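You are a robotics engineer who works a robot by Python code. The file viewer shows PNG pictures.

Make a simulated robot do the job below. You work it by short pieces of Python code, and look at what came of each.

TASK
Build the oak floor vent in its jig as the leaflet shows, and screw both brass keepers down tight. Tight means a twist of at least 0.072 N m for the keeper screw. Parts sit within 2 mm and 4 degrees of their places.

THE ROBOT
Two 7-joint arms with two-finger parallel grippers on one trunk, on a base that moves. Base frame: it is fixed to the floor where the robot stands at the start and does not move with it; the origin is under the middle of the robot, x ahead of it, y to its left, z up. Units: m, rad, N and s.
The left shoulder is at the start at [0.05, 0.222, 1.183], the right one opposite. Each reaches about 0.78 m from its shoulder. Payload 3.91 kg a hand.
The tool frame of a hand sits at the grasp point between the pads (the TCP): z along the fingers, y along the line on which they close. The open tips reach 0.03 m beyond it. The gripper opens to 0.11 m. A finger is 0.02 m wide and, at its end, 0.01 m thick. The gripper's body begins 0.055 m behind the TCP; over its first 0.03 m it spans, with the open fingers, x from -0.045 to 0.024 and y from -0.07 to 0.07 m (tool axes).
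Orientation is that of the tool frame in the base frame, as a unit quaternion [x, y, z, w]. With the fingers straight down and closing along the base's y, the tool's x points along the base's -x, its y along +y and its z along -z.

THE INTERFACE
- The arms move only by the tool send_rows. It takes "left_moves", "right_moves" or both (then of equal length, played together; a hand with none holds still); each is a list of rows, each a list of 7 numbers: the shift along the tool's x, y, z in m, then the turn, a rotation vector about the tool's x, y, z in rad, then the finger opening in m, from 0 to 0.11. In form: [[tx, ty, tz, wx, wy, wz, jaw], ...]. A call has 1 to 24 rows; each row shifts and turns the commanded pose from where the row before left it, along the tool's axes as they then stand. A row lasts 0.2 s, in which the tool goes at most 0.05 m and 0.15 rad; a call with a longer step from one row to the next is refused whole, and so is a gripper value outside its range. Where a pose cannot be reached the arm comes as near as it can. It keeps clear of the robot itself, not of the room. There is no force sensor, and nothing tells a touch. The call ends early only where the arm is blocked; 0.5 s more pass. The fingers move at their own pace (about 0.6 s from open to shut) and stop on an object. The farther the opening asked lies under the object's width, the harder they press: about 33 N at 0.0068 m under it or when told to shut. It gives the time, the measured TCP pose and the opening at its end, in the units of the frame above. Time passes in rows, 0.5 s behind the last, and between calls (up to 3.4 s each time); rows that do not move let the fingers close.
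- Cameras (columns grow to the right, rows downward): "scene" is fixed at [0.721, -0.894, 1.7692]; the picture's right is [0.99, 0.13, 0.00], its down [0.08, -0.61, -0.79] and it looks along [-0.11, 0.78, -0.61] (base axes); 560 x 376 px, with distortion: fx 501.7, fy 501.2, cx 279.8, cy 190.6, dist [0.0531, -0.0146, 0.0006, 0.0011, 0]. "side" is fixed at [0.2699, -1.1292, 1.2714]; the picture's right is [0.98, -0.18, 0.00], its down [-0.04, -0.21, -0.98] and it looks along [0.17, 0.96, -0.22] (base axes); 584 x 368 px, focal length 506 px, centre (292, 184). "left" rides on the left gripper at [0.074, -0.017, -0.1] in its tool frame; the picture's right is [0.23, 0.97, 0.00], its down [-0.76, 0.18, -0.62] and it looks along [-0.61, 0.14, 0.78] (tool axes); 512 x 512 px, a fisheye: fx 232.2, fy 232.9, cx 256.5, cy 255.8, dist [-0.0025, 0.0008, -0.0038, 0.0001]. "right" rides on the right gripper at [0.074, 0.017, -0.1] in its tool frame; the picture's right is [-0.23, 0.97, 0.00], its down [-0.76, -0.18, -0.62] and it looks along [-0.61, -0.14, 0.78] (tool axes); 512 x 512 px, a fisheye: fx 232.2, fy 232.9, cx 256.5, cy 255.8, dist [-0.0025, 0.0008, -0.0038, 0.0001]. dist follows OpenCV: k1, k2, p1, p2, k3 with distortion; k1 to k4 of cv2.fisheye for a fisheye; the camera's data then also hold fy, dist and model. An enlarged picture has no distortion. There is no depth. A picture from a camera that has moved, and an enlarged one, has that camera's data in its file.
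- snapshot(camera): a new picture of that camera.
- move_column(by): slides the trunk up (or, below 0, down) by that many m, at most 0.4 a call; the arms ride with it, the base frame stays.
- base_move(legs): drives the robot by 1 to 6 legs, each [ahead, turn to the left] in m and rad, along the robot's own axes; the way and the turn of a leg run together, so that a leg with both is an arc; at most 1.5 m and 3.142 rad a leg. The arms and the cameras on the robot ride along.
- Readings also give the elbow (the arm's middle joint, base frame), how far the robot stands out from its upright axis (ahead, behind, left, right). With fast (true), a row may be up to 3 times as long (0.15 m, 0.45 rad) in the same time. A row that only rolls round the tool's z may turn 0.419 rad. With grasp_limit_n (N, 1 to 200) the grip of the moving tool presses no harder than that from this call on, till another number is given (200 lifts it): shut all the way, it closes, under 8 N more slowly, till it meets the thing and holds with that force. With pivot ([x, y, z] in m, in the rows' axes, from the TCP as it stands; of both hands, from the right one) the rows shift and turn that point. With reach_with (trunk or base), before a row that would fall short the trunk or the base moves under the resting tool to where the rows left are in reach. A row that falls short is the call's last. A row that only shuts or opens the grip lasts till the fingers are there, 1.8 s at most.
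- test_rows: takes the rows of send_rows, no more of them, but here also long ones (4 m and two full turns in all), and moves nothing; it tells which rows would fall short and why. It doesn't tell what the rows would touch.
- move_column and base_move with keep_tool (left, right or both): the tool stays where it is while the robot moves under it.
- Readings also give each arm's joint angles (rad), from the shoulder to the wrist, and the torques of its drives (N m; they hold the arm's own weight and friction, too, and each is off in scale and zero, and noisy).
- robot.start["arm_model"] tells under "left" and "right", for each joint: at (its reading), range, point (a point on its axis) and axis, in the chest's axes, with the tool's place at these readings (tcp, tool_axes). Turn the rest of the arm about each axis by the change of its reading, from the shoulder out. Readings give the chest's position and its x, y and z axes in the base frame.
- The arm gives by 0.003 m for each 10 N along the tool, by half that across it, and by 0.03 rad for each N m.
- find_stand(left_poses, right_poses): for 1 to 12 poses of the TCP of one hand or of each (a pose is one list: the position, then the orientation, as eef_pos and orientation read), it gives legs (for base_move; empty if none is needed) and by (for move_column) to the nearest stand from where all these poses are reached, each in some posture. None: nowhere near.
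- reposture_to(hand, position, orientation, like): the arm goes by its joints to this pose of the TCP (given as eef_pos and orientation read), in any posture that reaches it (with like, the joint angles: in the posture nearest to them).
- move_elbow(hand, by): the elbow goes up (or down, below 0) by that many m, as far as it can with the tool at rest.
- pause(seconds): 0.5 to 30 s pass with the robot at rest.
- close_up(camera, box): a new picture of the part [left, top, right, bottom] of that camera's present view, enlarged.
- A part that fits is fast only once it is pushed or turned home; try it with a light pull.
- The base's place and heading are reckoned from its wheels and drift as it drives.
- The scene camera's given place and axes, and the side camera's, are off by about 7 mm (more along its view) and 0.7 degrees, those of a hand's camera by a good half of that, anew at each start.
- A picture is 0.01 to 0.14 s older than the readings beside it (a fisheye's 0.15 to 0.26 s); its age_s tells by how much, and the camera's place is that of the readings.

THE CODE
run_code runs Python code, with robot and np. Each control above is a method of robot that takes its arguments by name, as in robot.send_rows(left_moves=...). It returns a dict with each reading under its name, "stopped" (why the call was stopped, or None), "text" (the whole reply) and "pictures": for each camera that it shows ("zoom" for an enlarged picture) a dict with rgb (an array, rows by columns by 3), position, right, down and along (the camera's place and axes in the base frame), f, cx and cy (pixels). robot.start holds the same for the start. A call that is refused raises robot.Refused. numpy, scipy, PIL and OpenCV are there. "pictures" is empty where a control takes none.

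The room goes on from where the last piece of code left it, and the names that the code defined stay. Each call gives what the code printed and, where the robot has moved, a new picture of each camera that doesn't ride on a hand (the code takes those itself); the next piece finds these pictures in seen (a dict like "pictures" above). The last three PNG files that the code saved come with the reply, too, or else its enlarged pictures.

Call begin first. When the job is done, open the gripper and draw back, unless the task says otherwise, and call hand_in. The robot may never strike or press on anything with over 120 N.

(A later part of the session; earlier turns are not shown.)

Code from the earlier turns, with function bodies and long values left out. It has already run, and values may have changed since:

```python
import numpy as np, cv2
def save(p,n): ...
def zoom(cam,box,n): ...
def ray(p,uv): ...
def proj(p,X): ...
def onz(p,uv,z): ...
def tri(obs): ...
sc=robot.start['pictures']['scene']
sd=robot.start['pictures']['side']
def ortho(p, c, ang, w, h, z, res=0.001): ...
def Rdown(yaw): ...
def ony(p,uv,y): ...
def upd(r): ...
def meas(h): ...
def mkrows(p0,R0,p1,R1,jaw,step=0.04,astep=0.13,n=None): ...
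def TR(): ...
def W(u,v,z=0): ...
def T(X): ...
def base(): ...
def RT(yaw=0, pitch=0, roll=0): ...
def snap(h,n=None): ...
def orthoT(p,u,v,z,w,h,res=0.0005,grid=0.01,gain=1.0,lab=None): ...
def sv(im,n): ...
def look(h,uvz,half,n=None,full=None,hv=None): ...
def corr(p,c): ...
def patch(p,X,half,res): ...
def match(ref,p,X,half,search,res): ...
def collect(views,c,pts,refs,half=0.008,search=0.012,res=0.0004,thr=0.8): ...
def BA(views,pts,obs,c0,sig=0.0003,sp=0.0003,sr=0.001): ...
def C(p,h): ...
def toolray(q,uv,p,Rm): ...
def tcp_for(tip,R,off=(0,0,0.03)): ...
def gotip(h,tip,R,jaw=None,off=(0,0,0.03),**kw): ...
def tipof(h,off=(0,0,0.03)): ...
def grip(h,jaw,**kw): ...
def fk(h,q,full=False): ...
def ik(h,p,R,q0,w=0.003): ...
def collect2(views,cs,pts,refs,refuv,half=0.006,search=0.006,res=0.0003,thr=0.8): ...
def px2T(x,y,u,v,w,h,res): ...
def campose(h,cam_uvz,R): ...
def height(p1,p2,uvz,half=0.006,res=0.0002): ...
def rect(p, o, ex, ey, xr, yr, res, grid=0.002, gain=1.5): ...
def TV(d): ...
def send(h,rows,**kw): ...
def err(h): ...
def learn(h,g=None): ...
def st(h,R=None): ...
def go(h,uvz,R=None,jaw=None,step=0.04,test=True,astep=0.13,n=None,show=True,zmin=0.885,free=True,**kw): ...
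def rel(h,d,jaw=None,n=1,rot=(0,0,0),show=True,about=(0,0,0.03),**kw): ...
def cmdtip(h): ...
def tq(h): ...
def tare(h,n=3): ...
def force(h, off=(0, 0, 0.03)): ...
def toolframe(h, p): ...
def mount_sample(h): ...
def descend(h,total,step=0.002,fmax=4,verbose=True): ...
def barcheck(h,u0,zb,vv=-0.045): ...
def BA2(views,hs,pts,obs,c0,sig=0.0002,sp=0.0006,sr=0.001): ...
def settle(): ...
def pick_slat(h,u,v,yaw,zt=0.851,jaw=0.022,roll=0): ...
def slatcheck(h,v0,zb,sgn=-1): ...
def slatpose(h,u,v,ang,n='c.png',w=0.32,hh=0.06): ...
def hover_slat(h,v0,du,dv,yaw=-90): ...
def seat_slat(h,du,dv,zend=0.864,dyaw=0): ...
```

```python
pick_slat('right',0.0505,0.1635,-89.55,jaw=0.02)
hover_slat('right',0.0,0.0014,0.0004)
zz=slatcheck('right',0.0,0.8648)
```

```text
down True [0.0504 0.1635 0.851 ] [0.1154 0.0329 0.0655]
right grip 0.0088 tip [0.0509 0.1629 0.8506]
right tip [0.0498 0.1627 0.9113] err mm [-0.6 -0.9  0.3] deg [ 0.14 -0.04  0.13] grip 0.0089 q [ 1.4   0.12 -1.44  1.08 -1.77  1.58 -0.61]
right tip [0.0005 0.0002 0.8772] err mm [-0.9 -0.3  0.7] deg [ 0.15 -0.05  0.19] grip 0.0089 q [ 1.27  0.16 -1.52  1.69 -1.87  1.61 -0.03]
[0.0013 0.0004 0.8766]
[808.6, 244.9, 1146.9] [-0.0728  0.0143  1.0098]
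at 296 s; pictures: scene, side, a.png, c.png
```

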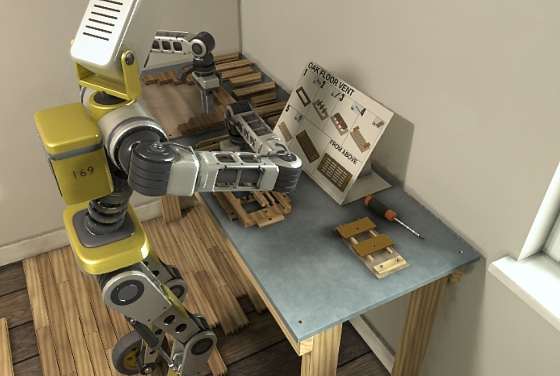

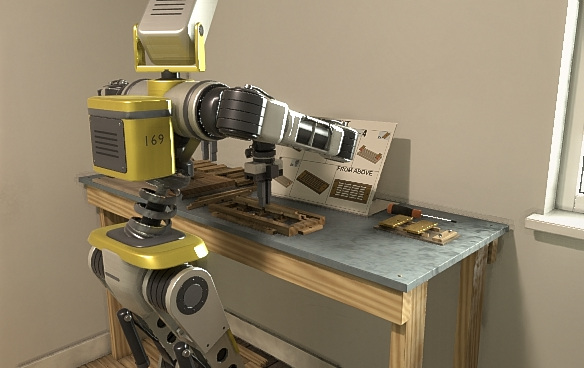

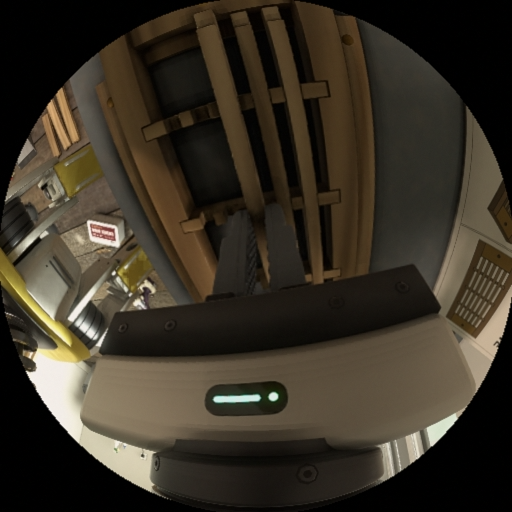

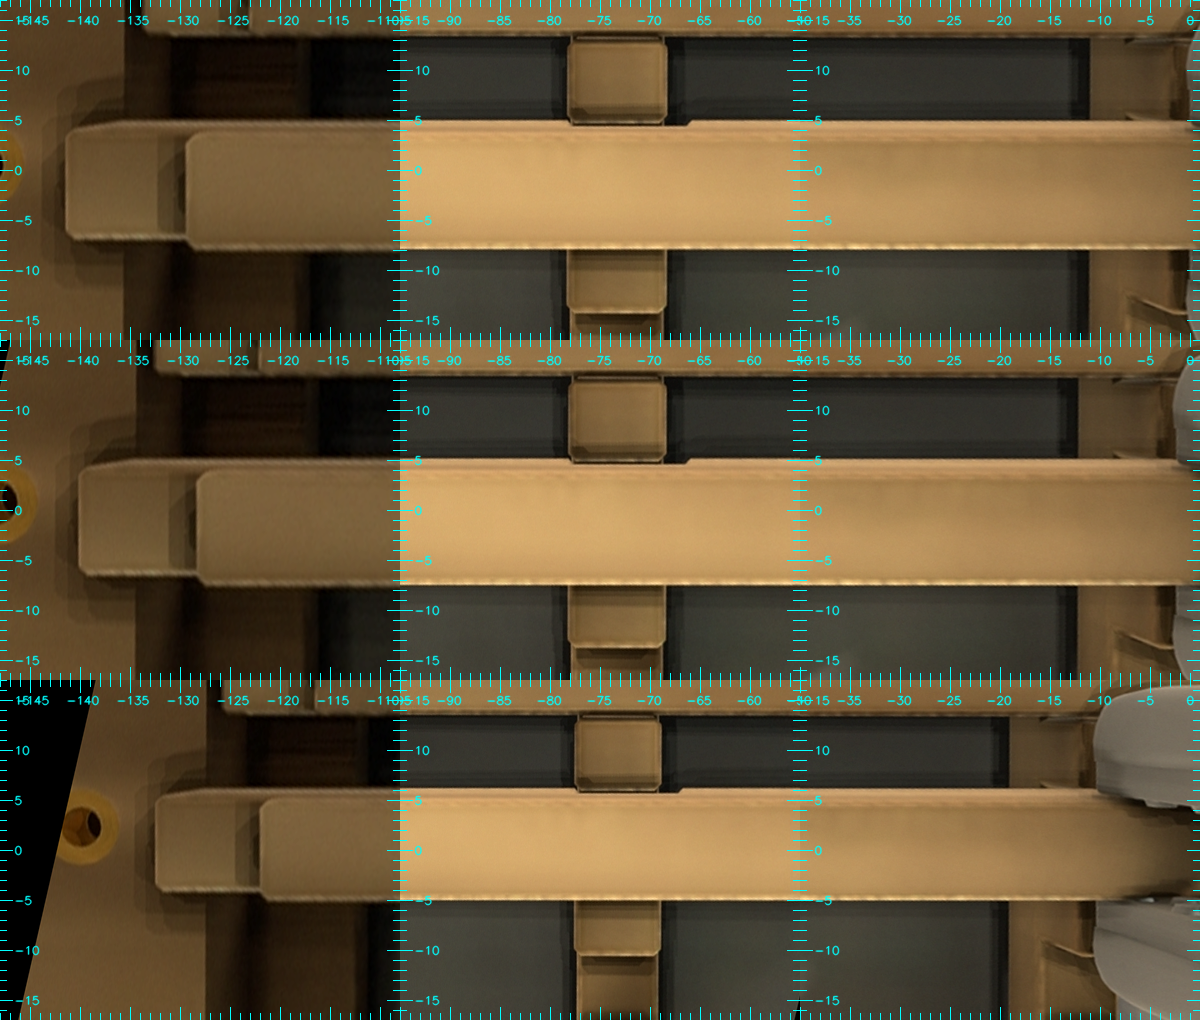

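```python
ok=seat_slat('right',-0.00135,-0.00065)
if cmdtip('right')[2]<0.865:
    grip('right',0.02); rel('right',(0,0,0.012),n=2,show=False); settle()
zz=slatcheck('right',0.0,0.8455)
zoom('side',[195,180,335,250],'b.png')
```

```text
[-0.0001 -0.0003  0.8741] meas z 0.8750 [ 0.4 -0.3  0.7]
[-0.0001 -0.0003  0.8727] meas z 0.8742 [ 0.1 -0.2  0.7]
[-0.0001 -0.0003  0.8712] meas z 0.8711 [ 0.4 -0.2  0.9]
[-0.0001 -0.0003  0.8698] meas z 0.8709 [ 0.3 -0.3  0.8]
[-0.0001 -0.0003  0.8683] meas z 0.8689 [ 0.3 -0.   0.8]
[-0.0001 -0.0003  0.8669] meas z 0.8678 [ 0.3 -0.3  0.6]
[-0.0001 -0.0003  0.8654] meas z 0.8663 [ 0.5 -0.2  0.9]
[-0.0001 -0.0003  0.864 ] meas z 0.8651 [ 0.3 -0.1  0.7]
right grip 0.02 tip [ 0.0001 -0.0007  0.865 ]
[840.0, 242.9, 1154.3] [-0.0751  0.0129  1.0096]
at 303 s; pictures: scene, side, a.png, c.png, b.png
```

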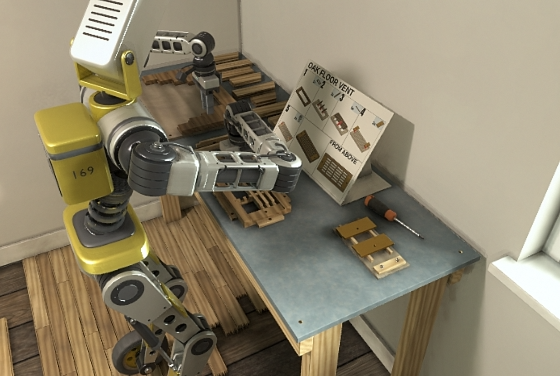

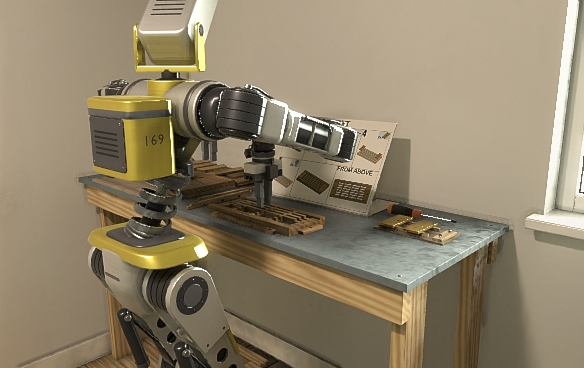

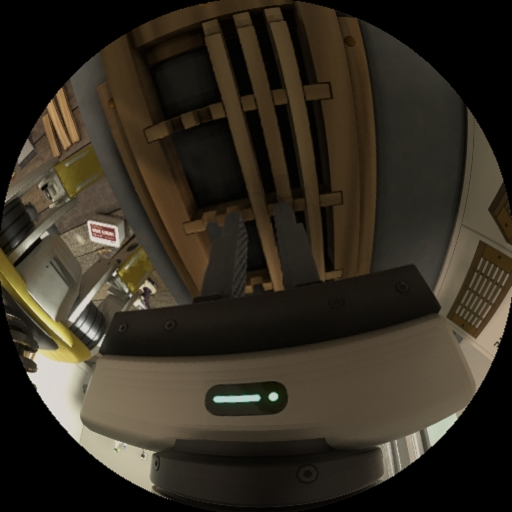

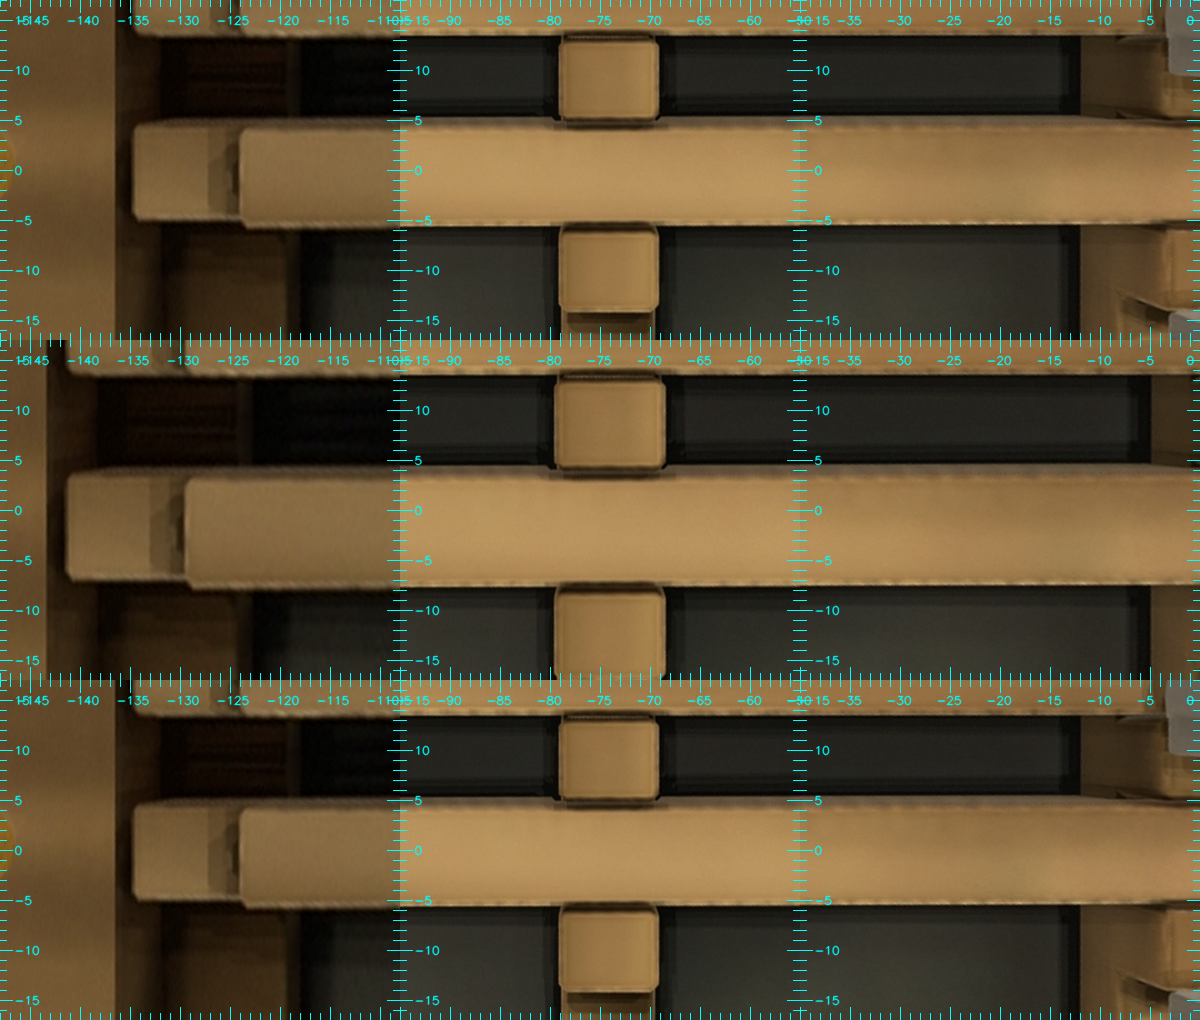

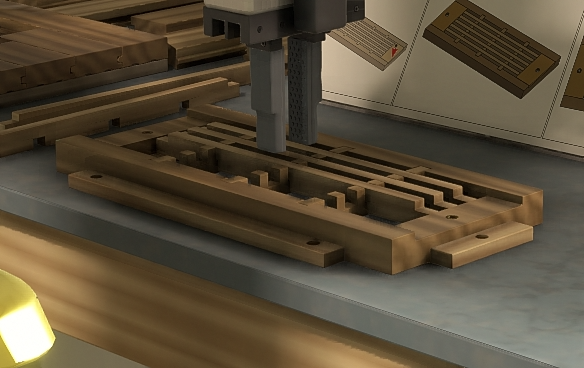

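```python
rel('right',(0,0,0.05),n=2,show=False)
gotip('right',(0.36,0.0,0.96),RT(-45),0.06)
st('left')
gotip('left',(-0.2385,0.031,0.93),RT(1.2),0.02)
gotip('left',(-0.2385,0.031,0.89),RT(1.2),0.02); settle()
slatpose('left',-0.2385,0.031,91.2)
```

```text
right tip [ 0.3609 -0.0003  0.9599] err mm [ 0.8 -0.3 -0.1] deg [ 0.01 -0.16  0.05] grip 0.0601 q [ 1.33  1.33 -1.3   2.11 -1.6   1.63 -1.56]
left tip [-0.2495 -0.0002  0.9794] err mm [ 0.6 -0.2 -0.5] deg [0.02 0.11 0.08] grip 0.0282 q [ 1.51  1.21 -1.42  2.08  1.59 -1.66  0.84]
left tip [-0.2398  0.0311  0.9303] err mm [-1.3  0.1  0.3] deg [ 0.03  0.11 -0.13] grip 0.02 q [ 1.41  1.1  -1.47  1.96  1.48 -1.55  0.84]
left tip [-0.2393  0.0305  0.8904] err mm [-0.7 -0.6  0.4] deg [ 0.03  0.11 -0.13] grip 0.02 q [ 1.32  1.09 -1.51  1.94  1.41 -1.47  0.84]
at 309 s; pictures: scene, side, a.png, c.png
```

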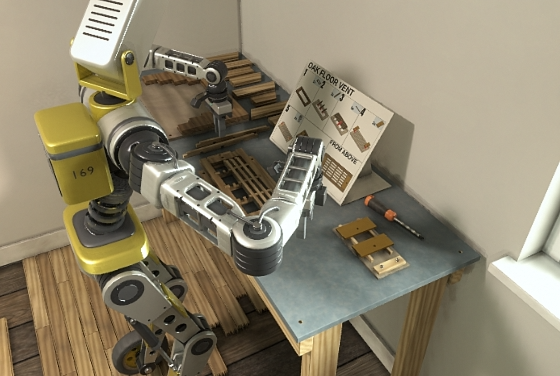

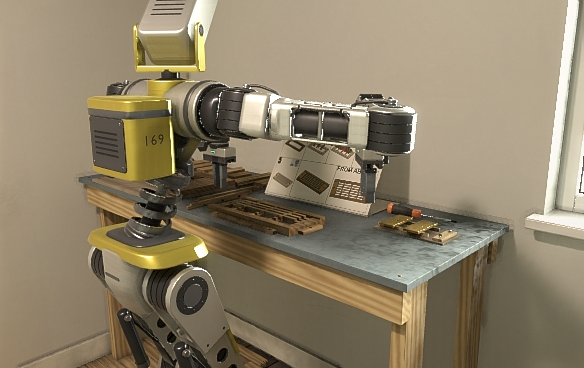

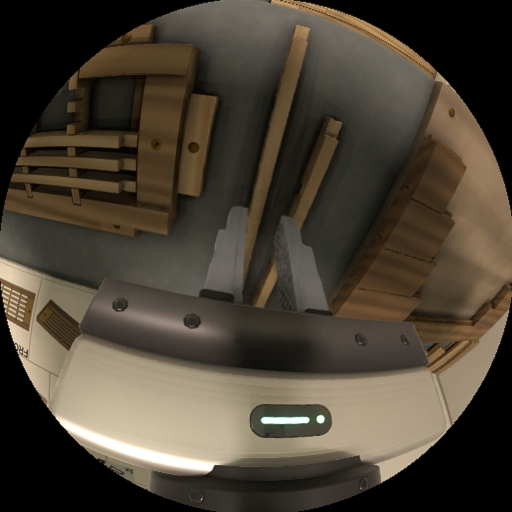

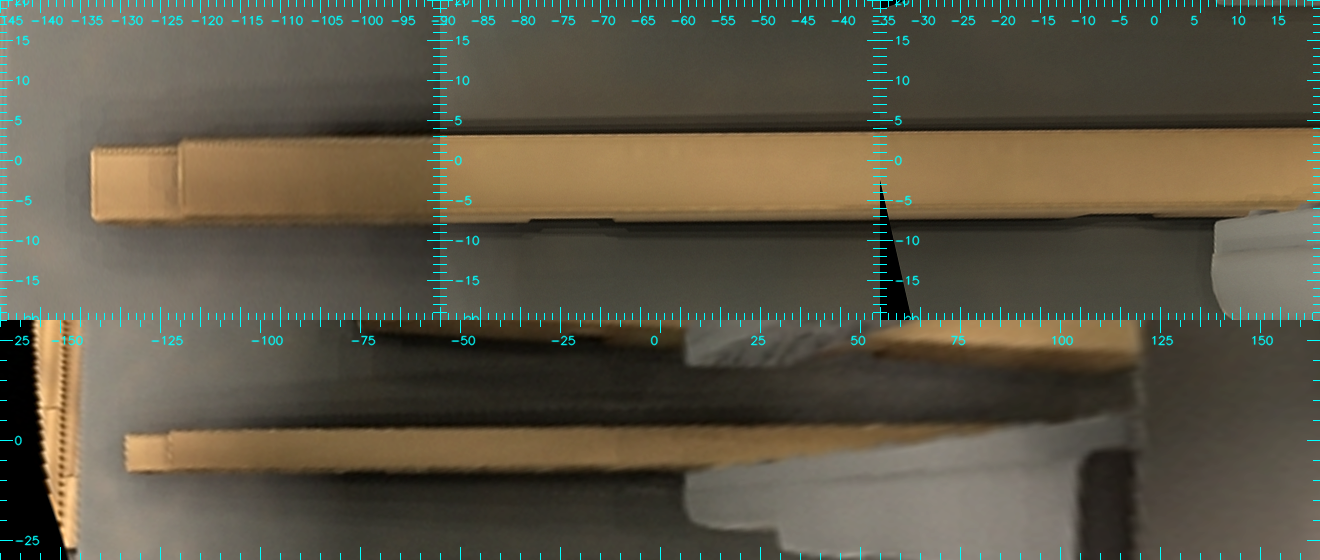

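```python
pick_slat('left',-0.2375,0.0325,1.75,jaw=0.02)
gotip('left',(-0.2,0.0,0.92),RT(-40),show=False)
hover_slat('left',-0.0186,0.001,-0.0003)
zz=slatcheck('left',-0.0186,0.8655)
```

```text
down True [-0.2373  0.0324  0.851 ] [-0.2714 -0.2912  0.7116]
left grip 0.0089 tip [-0.237   0.0315  0.8521]
left tip [-0.2379  0.033   0.9108] err mm [-0.4  0.6 -0.2] deg [-0.05  0.24  0.39] grip 0.0089 q [ 1.38  1.09 -1.49  1.94  1.45 -1.52  0.86]
left tip [ 0.0006 -0.0191  0.8773] err mm [-0.3 -0.2  0.8] deg [-0.05  0.1   0.19] grip 0.0089 q [ 1.35  0.41 -1.63  1.95  1.33 -1.51 -0.04]
[ 0.001  -0.0189  0.8766]
[815.9, 244.9, 1134.1] [-0.0719 -0.0372  1.0054]
at 321 s; pictures: scene, side, a.png, c.png
```

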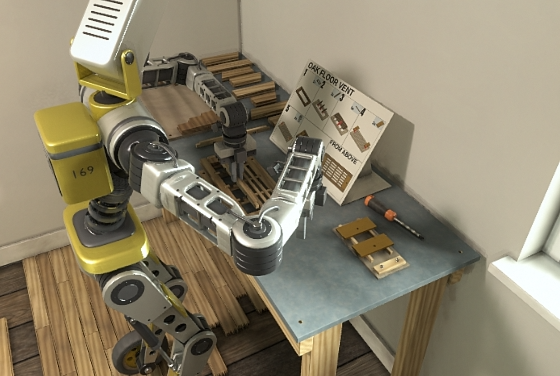

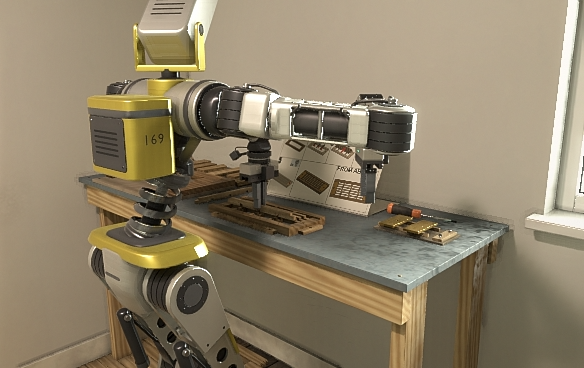

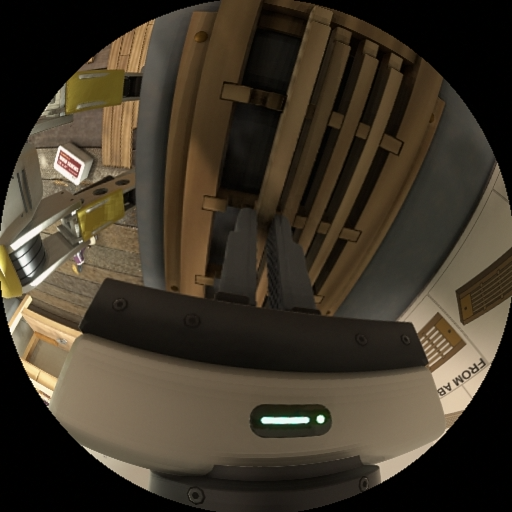

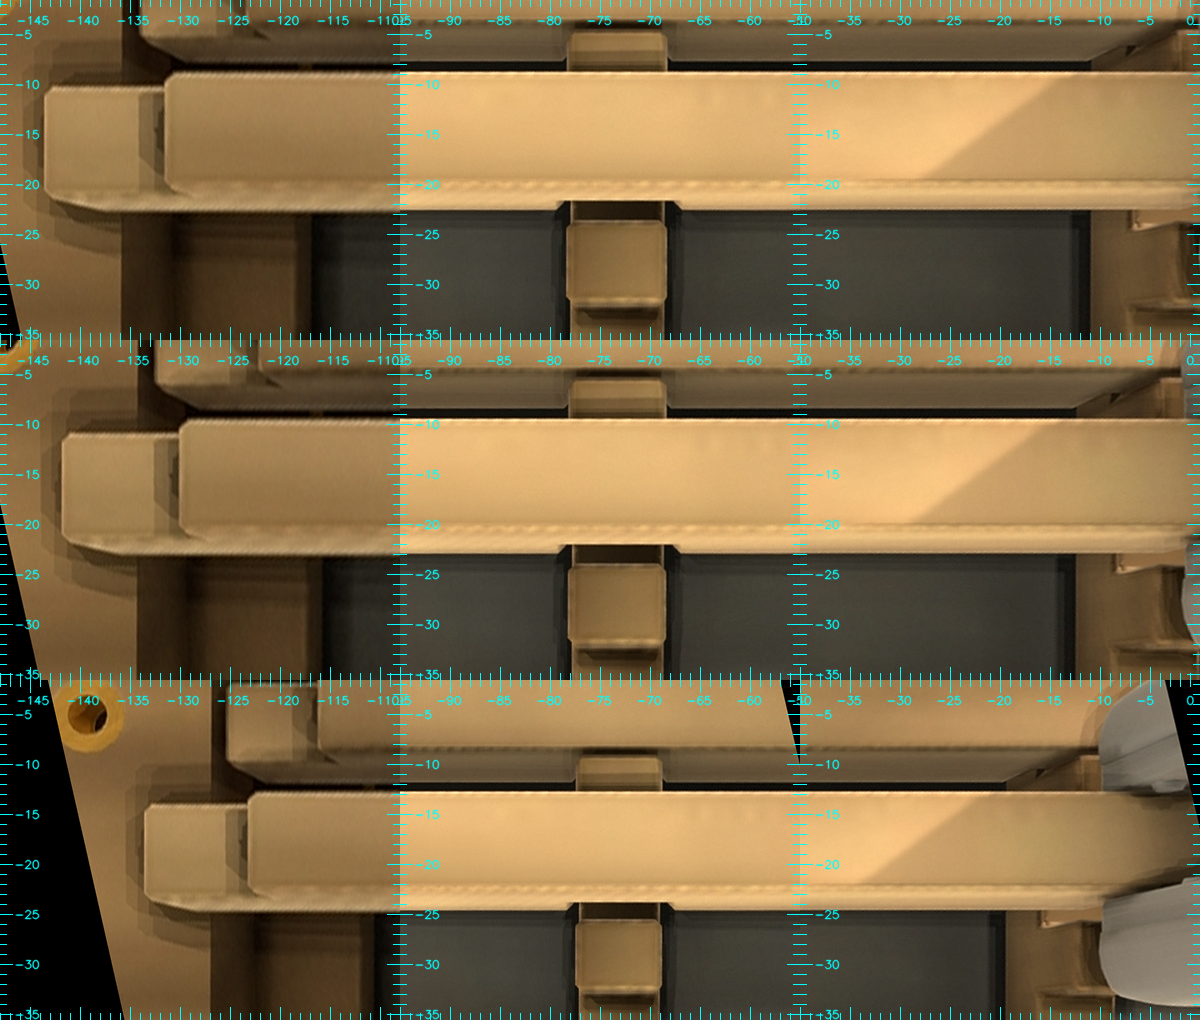

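```python
ok=seat_slat('left',-0.0002,-0.0003,zend=0.8635)
if cmdtip('left')[2]<0.865:
    grip('left',0.02); rel('left',(0,0,0.012),n=2,show=False); settle()
    zz=slatcheck('left',-0.0186,0.8455)
    zoom('side',[195,180,335,250],'b.png')
    rel('left',(0,0,0.04),n=2,show=False)
    gotip('left',(-0.2713,0.0905,0.92),RT(-1.7),0.022)
    gotip('left',(-0.2713,0.0905,0.89),RT(-1.7),0.022); settle()
    slatpose('left',-0.2713,0.0905,88.3,n='a.png')
```

```text
[ 0.0008 -0.0192  0.8743] meas z 0.8740 [-0.6 -0.3  0.5]
[ 0.0008 -0.0192  0.8729] meas z 0.8723 [-0.5 -0.3  0.7]
[ 0.0008 -0.0192  0.8716] meas z 0.8715 [-0.6  0.   1.1]
[ 0.0008 -0.0192  0.8702] meas z 0.8708 [-0.1 -0.5  0.3]
[ 0.0008 -0.0192  0.8689] meas z 0.8702 [-0.7 -0.   0.6]
[ 0.0008 -0.0192  0.8675] meas z 0.8684 [-0.4 -0.1  0.2]
[ 0.0008 -0.0192  0.8662] meas z 0.8671 [-0.6 -0.2  0.6]
[ 0.0008 -0.0192  0.8648] meas z 0.8652 [-0.7 -0.1  0.3]
[ 0.0008 -0.0192  0.8635] meas z 0.8637 [-0.1 -0.2  0.8]
left grip 0.0203 tip [ 0.0011 -0.0187  0.8636]
[808.6, 246.8, 1135.5] [-0.073  -0.0391  1.0039]
left tip [-0.2727  0.0911  0.9216] err mm [-1.5  0.6  1.6] deg [ 0.04 -0.25  0.23] grip 0.0222 q [ 1.37  1.01 -1.44  1.65  1.46 -1.53  0.58]
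left tip [-0.2713  0.0899  0.8912] err mm [ 0.  -0.7  1.2] deg [ 0.04  0.11 -0.02] grip 0.0222 q [ 1.31  1.   -1.46  1.64  1.42 -1.47  0.58]
at 333 s; pictures: scene, side, c.png, b.png, a.png
```

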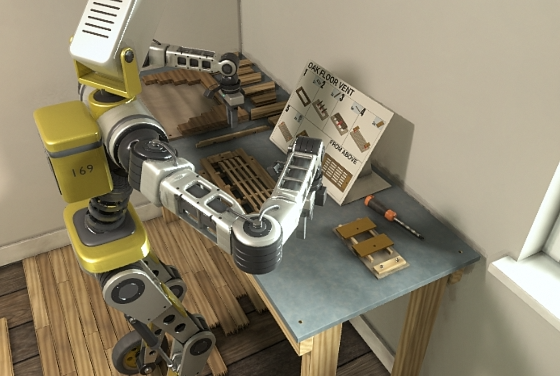

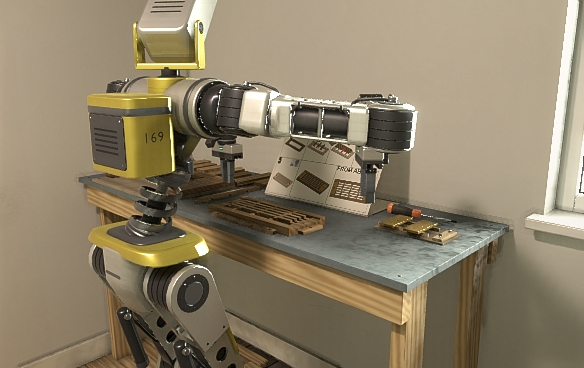

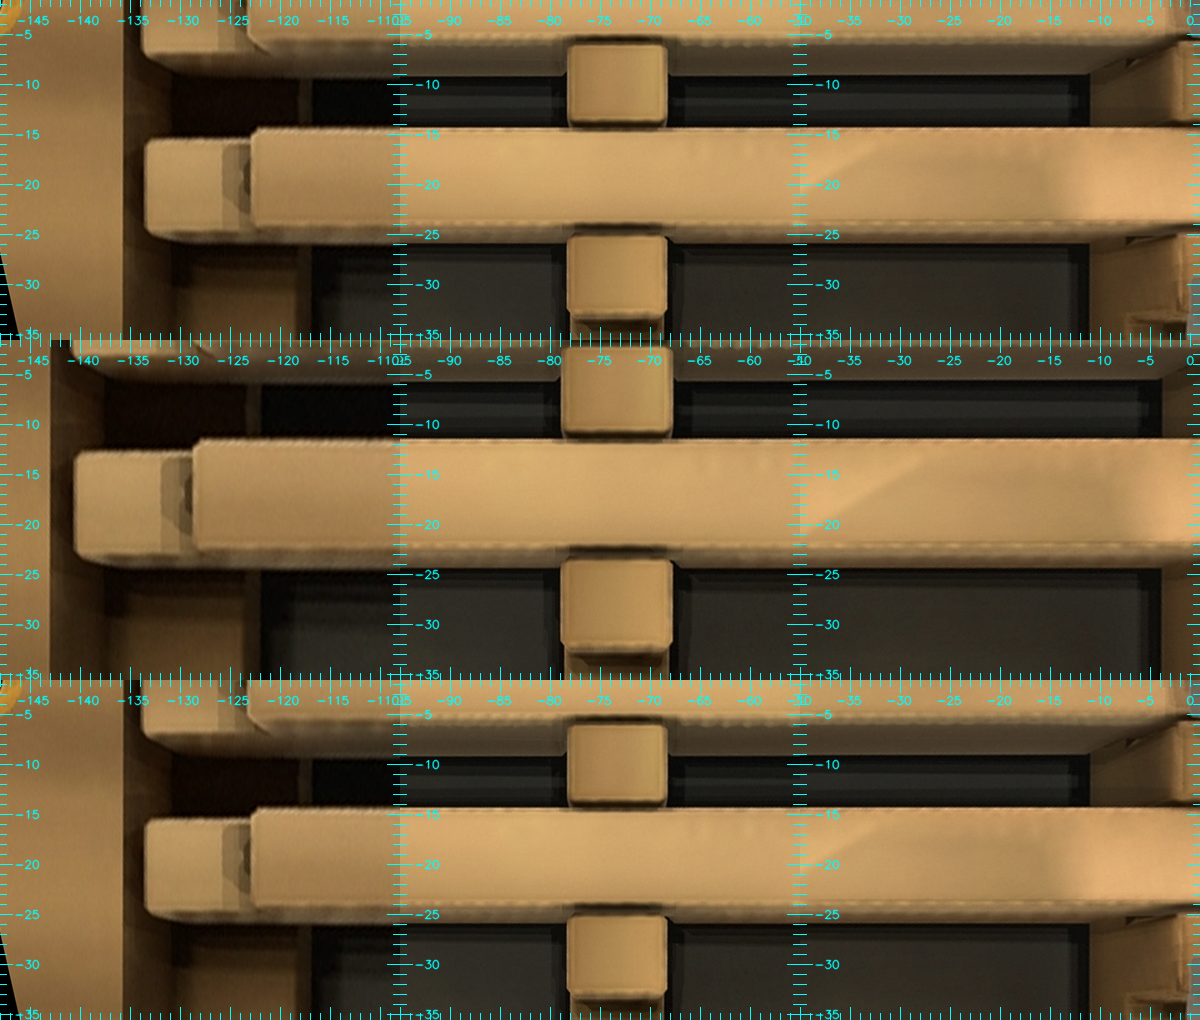

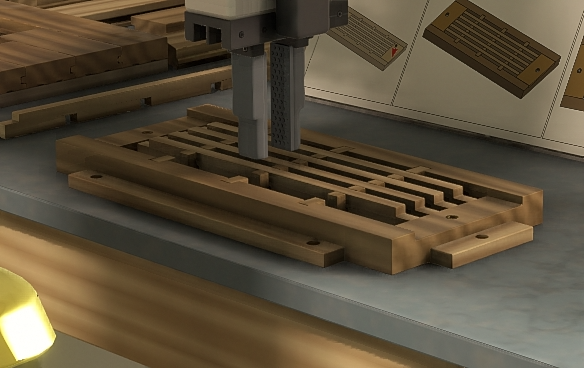

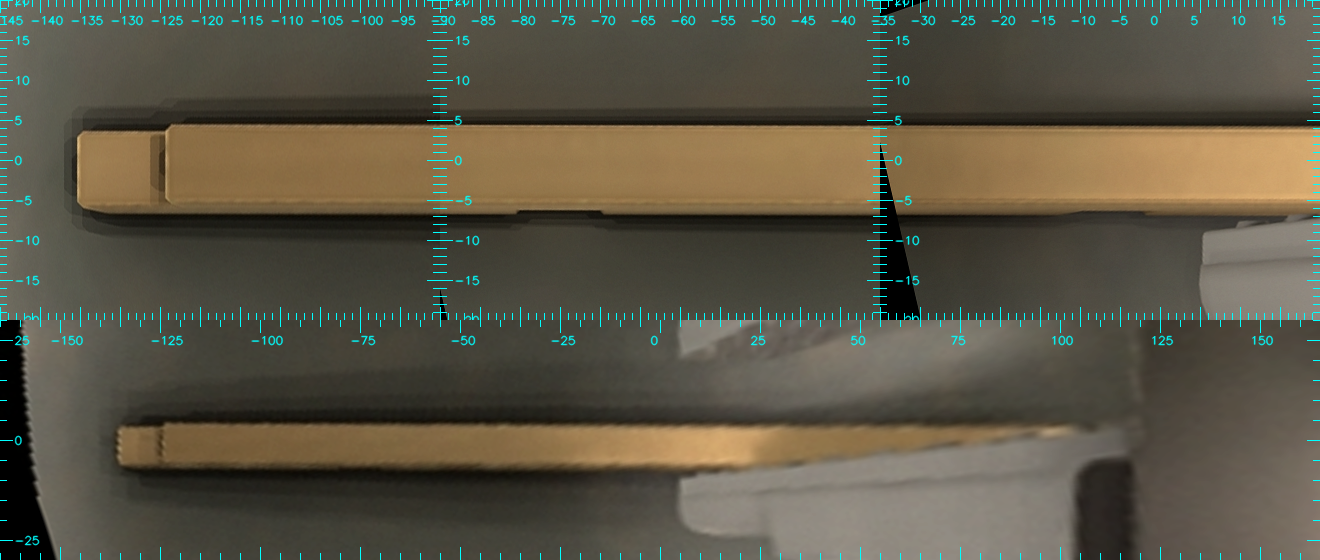

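```python
pick_slat('left',-0.2706,0.0905,-1.8,jaw=0.022)
gotip('left',(-0.25,0.02,0.92),RT(-10),show=False)
gotip('left',(-0.2,-0.02,0.92),RT(-45),show=False)
hover_slat('left',-0.0372,0.0008,-0.0006)
zz=slatcheck('left',-0.0372,0.8655)
```

```text
down True [-0.2706  0.0903  0.851 ] [-0.1697 -0.5874  1.3963]
left grip 0.0092 tip [-0.2707  0.0908  0.8506]
left tip [-0.2705  0.0877  0.9111] err mm [ 0.1 -2.6  0.1] deg [ 0.    0.   -0.06] grip 0.0092 q [ 1.34  1.   -1.44  1.65  1.44 -1.52  0.59]
left tip [ 0.0021 -0.0374  0.8776] err mm [1.4 0.3 1.1] deg [ 0.15  0.21 -0.06] grip 0.0092 q [ 1.3   0.42 -1.61  2.01  1.29 -1.55  0.  ]
[ 0.001  -0.0378  0.8766]
[804.3, 246.3, 1134.1] [-0.0723 -0.0576  1.0042]
at 345 s; pictures: scene, side, a.png, c.png
```

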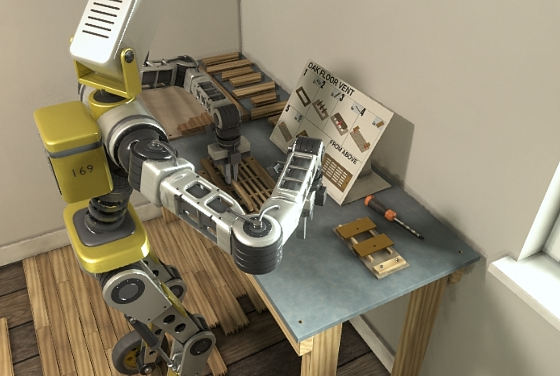

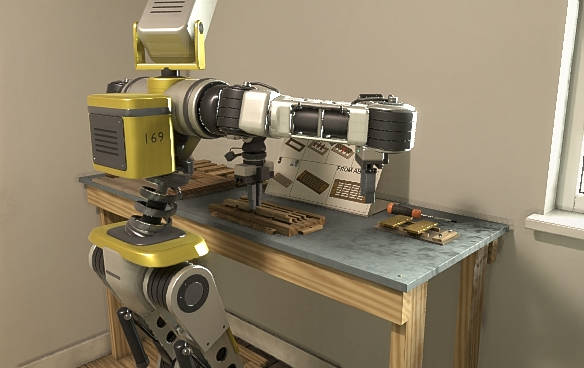

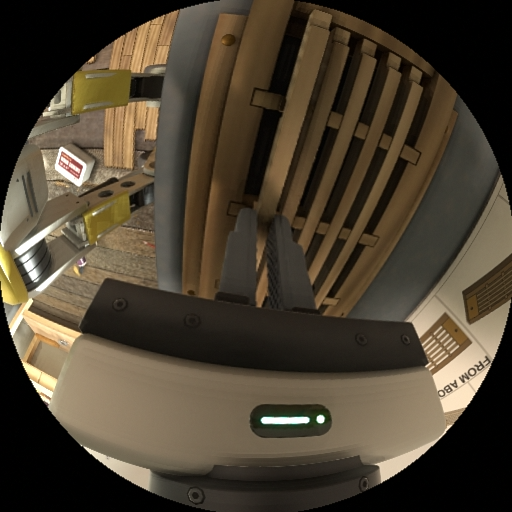

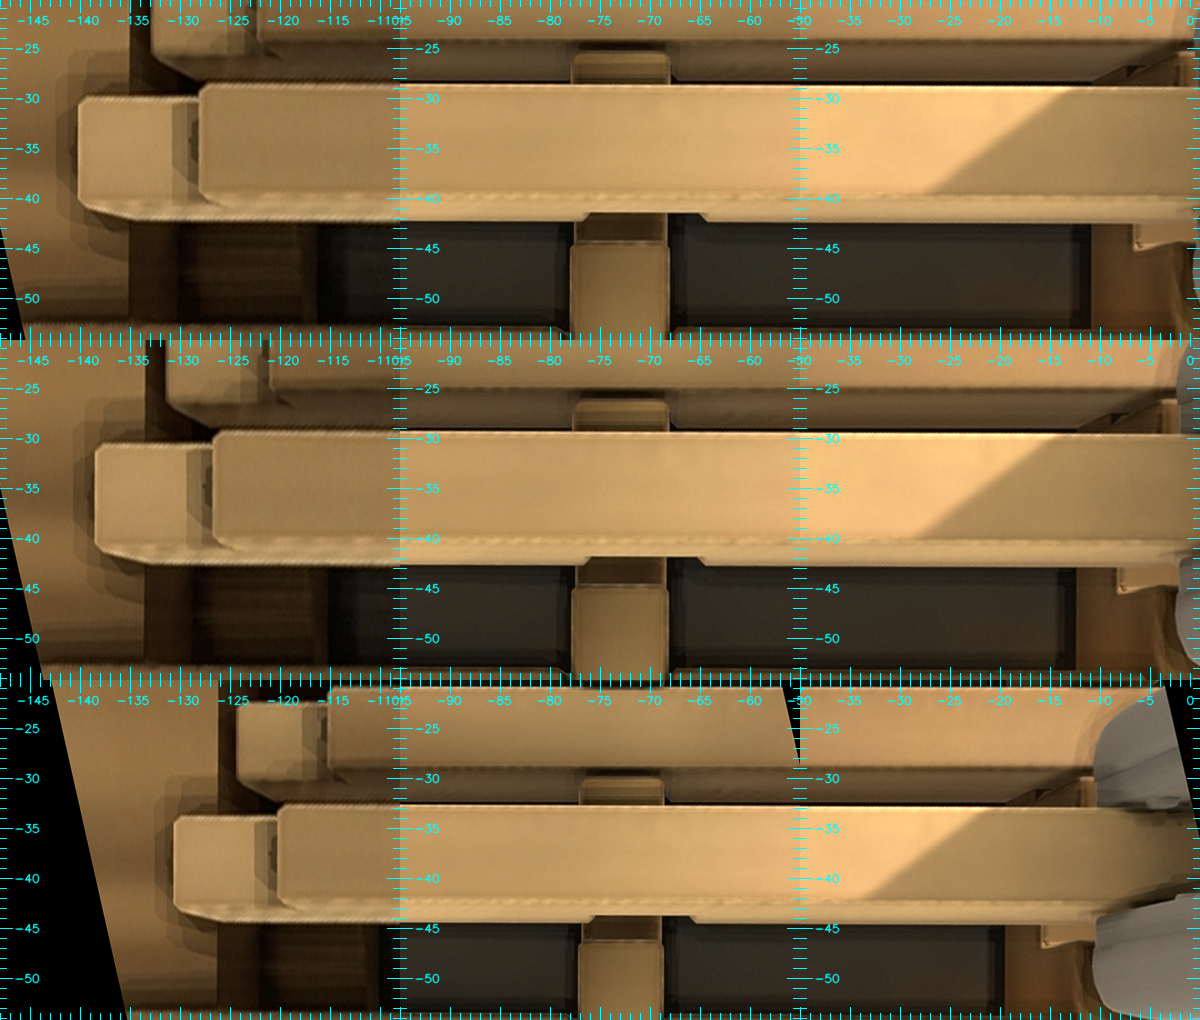

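```python
rel('left',(-0.0025,-0.0012,-0.001),n=2,show=False); settle()
zz=slatcheck('left',-0.0372,0.8645)
```

```text
[827.0, 246.8, 1144.1] [-0.0748 -0.0588  1.0031]
at 347 s; pictures: scene, side, a.png, c.png
```

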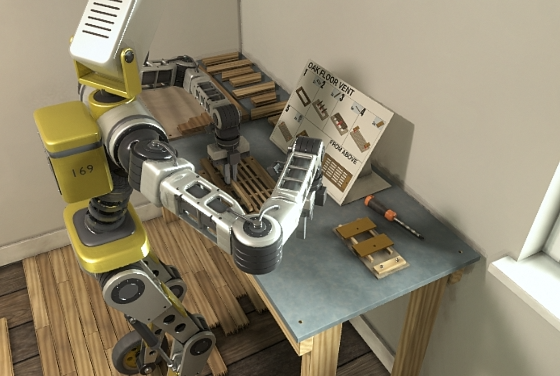

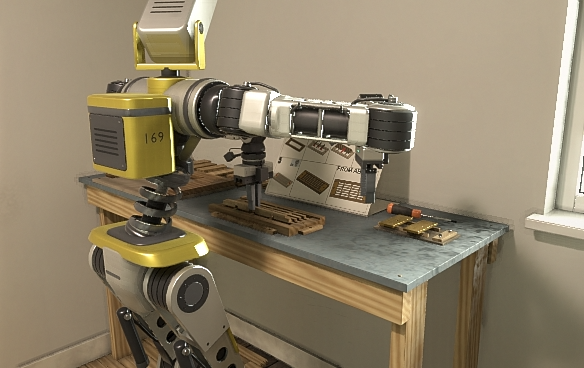

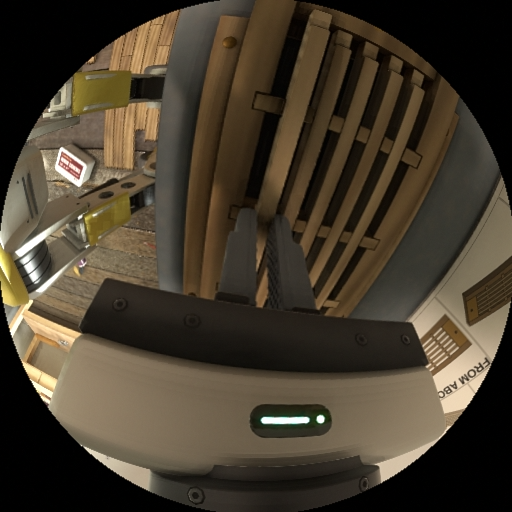

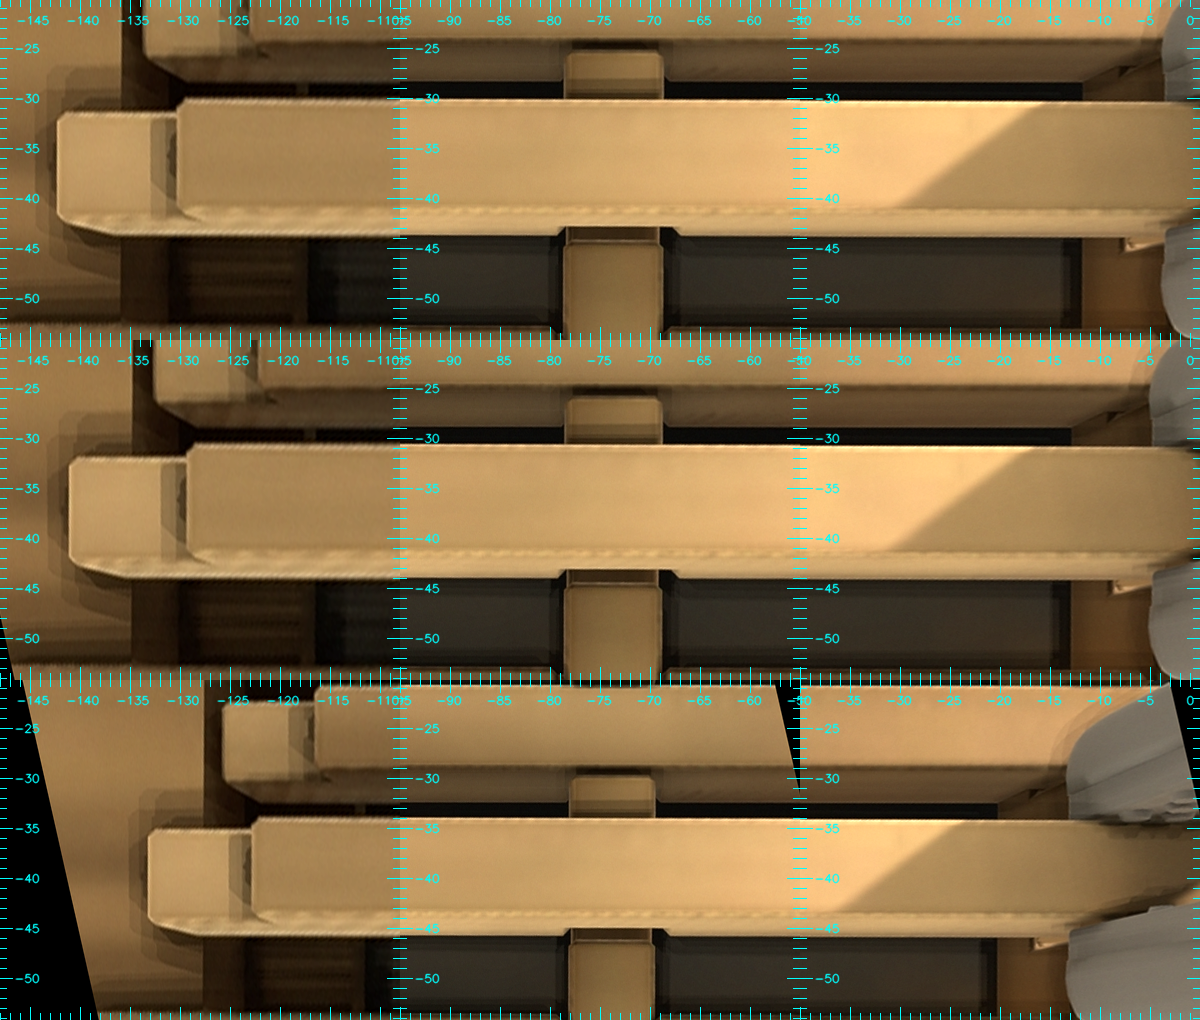

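```python
ok=seat_slat('left',-0.0004,0.0001,zend=0.8635)
if cmdtip('left')[2]<0.865:
    grip('left',0.02); rel('left',(0,0,0.05),n=3,show=False)
    gotip('left',(0.0,0.05,0.95),RT(0,5),0.11); settle()
    f=snap('left')
    zl=C(look('left',(-0.135,0,0.858),0.03,hv=0.055,full=f),'left'); zr=C(look('left',(0.135,0,0.858),0.03,hv=0.055,full=f),'left')
    sv(np.hstack([orthoT(zl,-0.14,0,0.8565,0.08,0.13,res=0.00016,grid=0.002,gain=1.5),orthoT(zr,0.14,0,0.8565,0.08,0.13,res=0.00016,grid=0.002,gain=1.5)]),'a.png')
    sv(orthoT(C(f,'left'),0,0,0.862,0.42,0.2,res=0.0004,gain=1.5),'c.png')
    zoom('side',[195,180,335,250],'b.png')
```

```text
[-0.0019 -0.0389  0.8732] meas z 0.8749 [-0.5 -0.6  1.5]
[-0.0019 -0.0389  0.8718] meas z 0.8719 [-0.3 -0.4  1.2]
[-0.0019 -0.0389  0.8705] meas z 0.8713 [-0.4 -0.2  1.8]
[-0.0019 -0.0389  0.8691] meas z 0.8691 [-0.5 -0.5  1.7]
[-0.0019 -0.0389  0.8677] meas z 0.8681 [-0.3 -0.3  1.7]
[-0.0019 -0.0389  0.8663] meas z 0.8663 [-0.5 -0.4  1.9]
[-0.0019 -0.0389  0.8649] meas z 0.8658 [-0.5 -0.4  1.7]
[-0.0019 -0.0389  0.8635] meas z 0.8637 [-0.2  0.1  1.8]
left grip 0.0199 tip [-0.0015 -0.0371  0.8638]
left tip [0.0012 0.0505 0.9504] err mm [1.2 0.4 0.4] deg [0.21 0.11 0.48] grip 0.1096 q [ 1.4   0.34 -1.41  1.64  1.49 -1.71  1.26]
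at 357 s; pictures: scene, side, a.png, c.png, b.png
```

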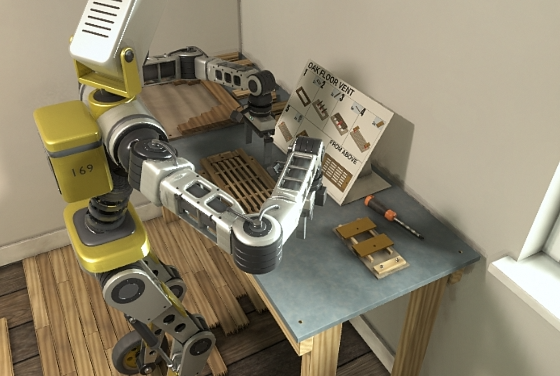

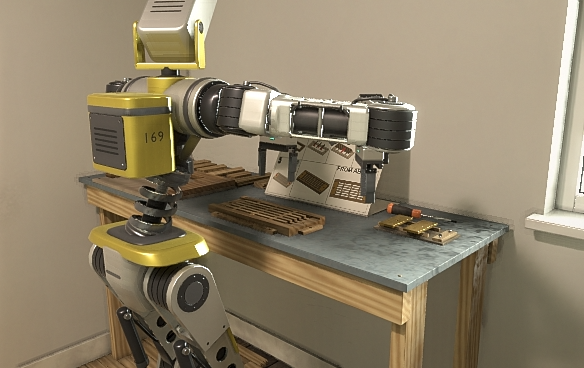

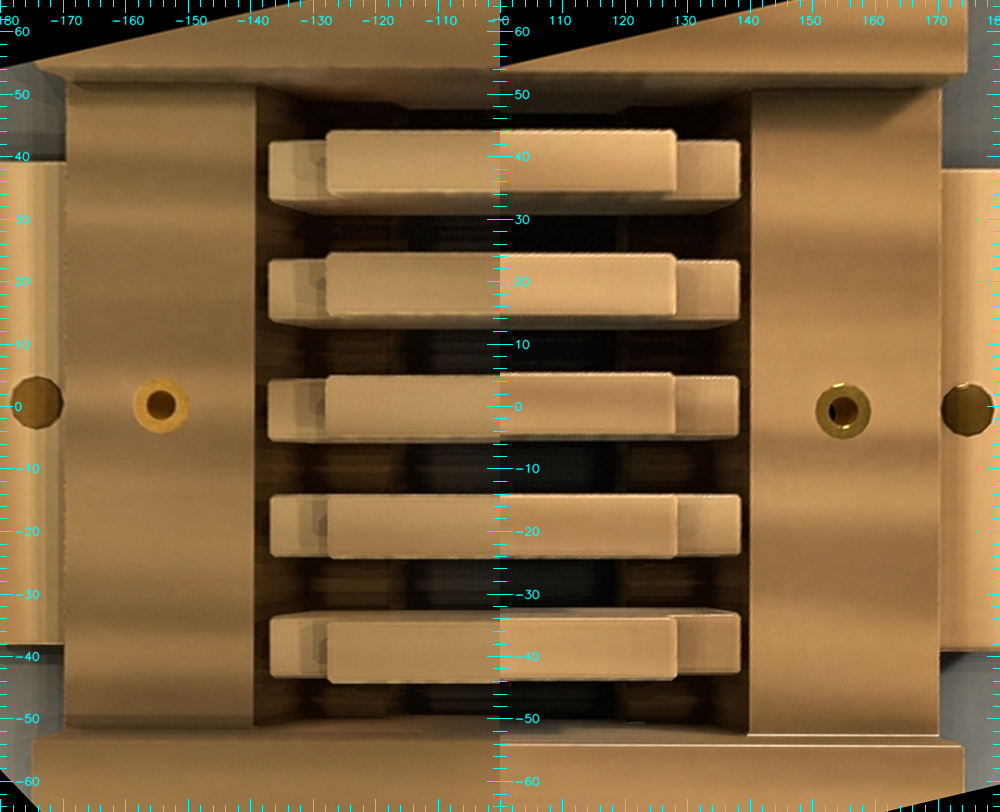

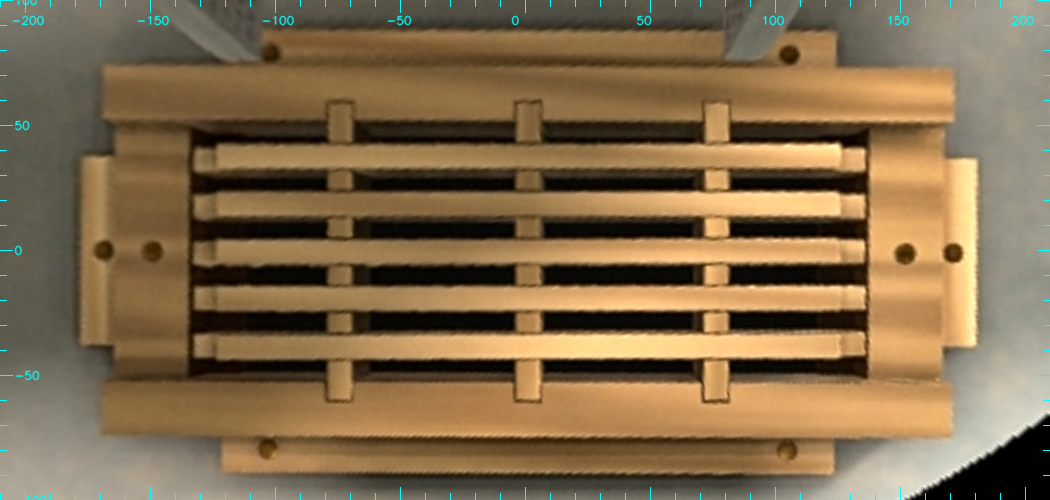

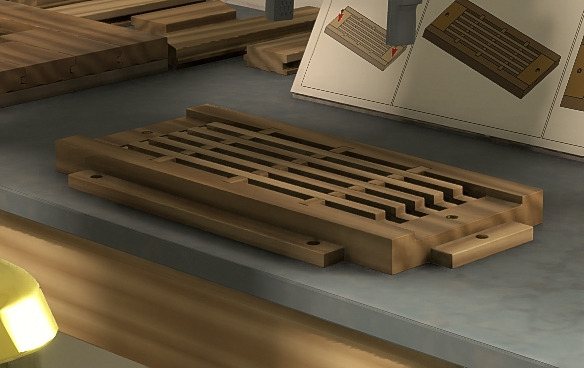

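```python
gotip('left',(-0.28,0.0,0.98),RT(0),0.11)
R=RT(-30,0); go('right',campose('right',(0.37,0.14,1.05),R),R,0.11); settle()
f=snap('right','a.png'); K1=C(f,'right')
k1a=C(look('right',(0.33,0.185,0.865),0.035,hv=0.06,full=f),'right'); k1b=C(look('right',(0.405,0.185,0.865),0.035,hv=0.06,full=f),'right'); k1c=C(look('right',(0.475,0.185,0.865),0.025,hv=0.045,full=f),'right')
print(T(K1['position']))
sv(np.hstack([orthoT(z,u,0.185,0.865,0.075,0.13,res=0.00018,grid=0.002,gain=1.3) for z,u in((k1a,0.33),(k1b,0.405),(k1c,0.48))]),'b.png')
sv(orthoT(K1,0.38,0.22,0.86,0.34,0.26,res=0.0004,gain=1.2),'c.png')
```

```text
left tip [-0.2806 -0.0006  0.9811] err mm [-0.8 -0.6  1.1] deg [ 0.   -0.36  0.09] grip 0.1096 q [ 1.35  1.28 -1.26  2.05  1.56 -1.68  0.73]
right tip [0.4207 0.1953 0.9207] err mm [-1.1 -0.4  0.7] deg [ 0.19 -0.12 -0.05] grip 0.1097 q [ 1.36  0.82 -1.33  1.03 -1.74  1.57 -2.39]
[0.3716 0.1374 1.0543]
at 361 s; pictures: scene, side, a.png, b.png, c.png
```

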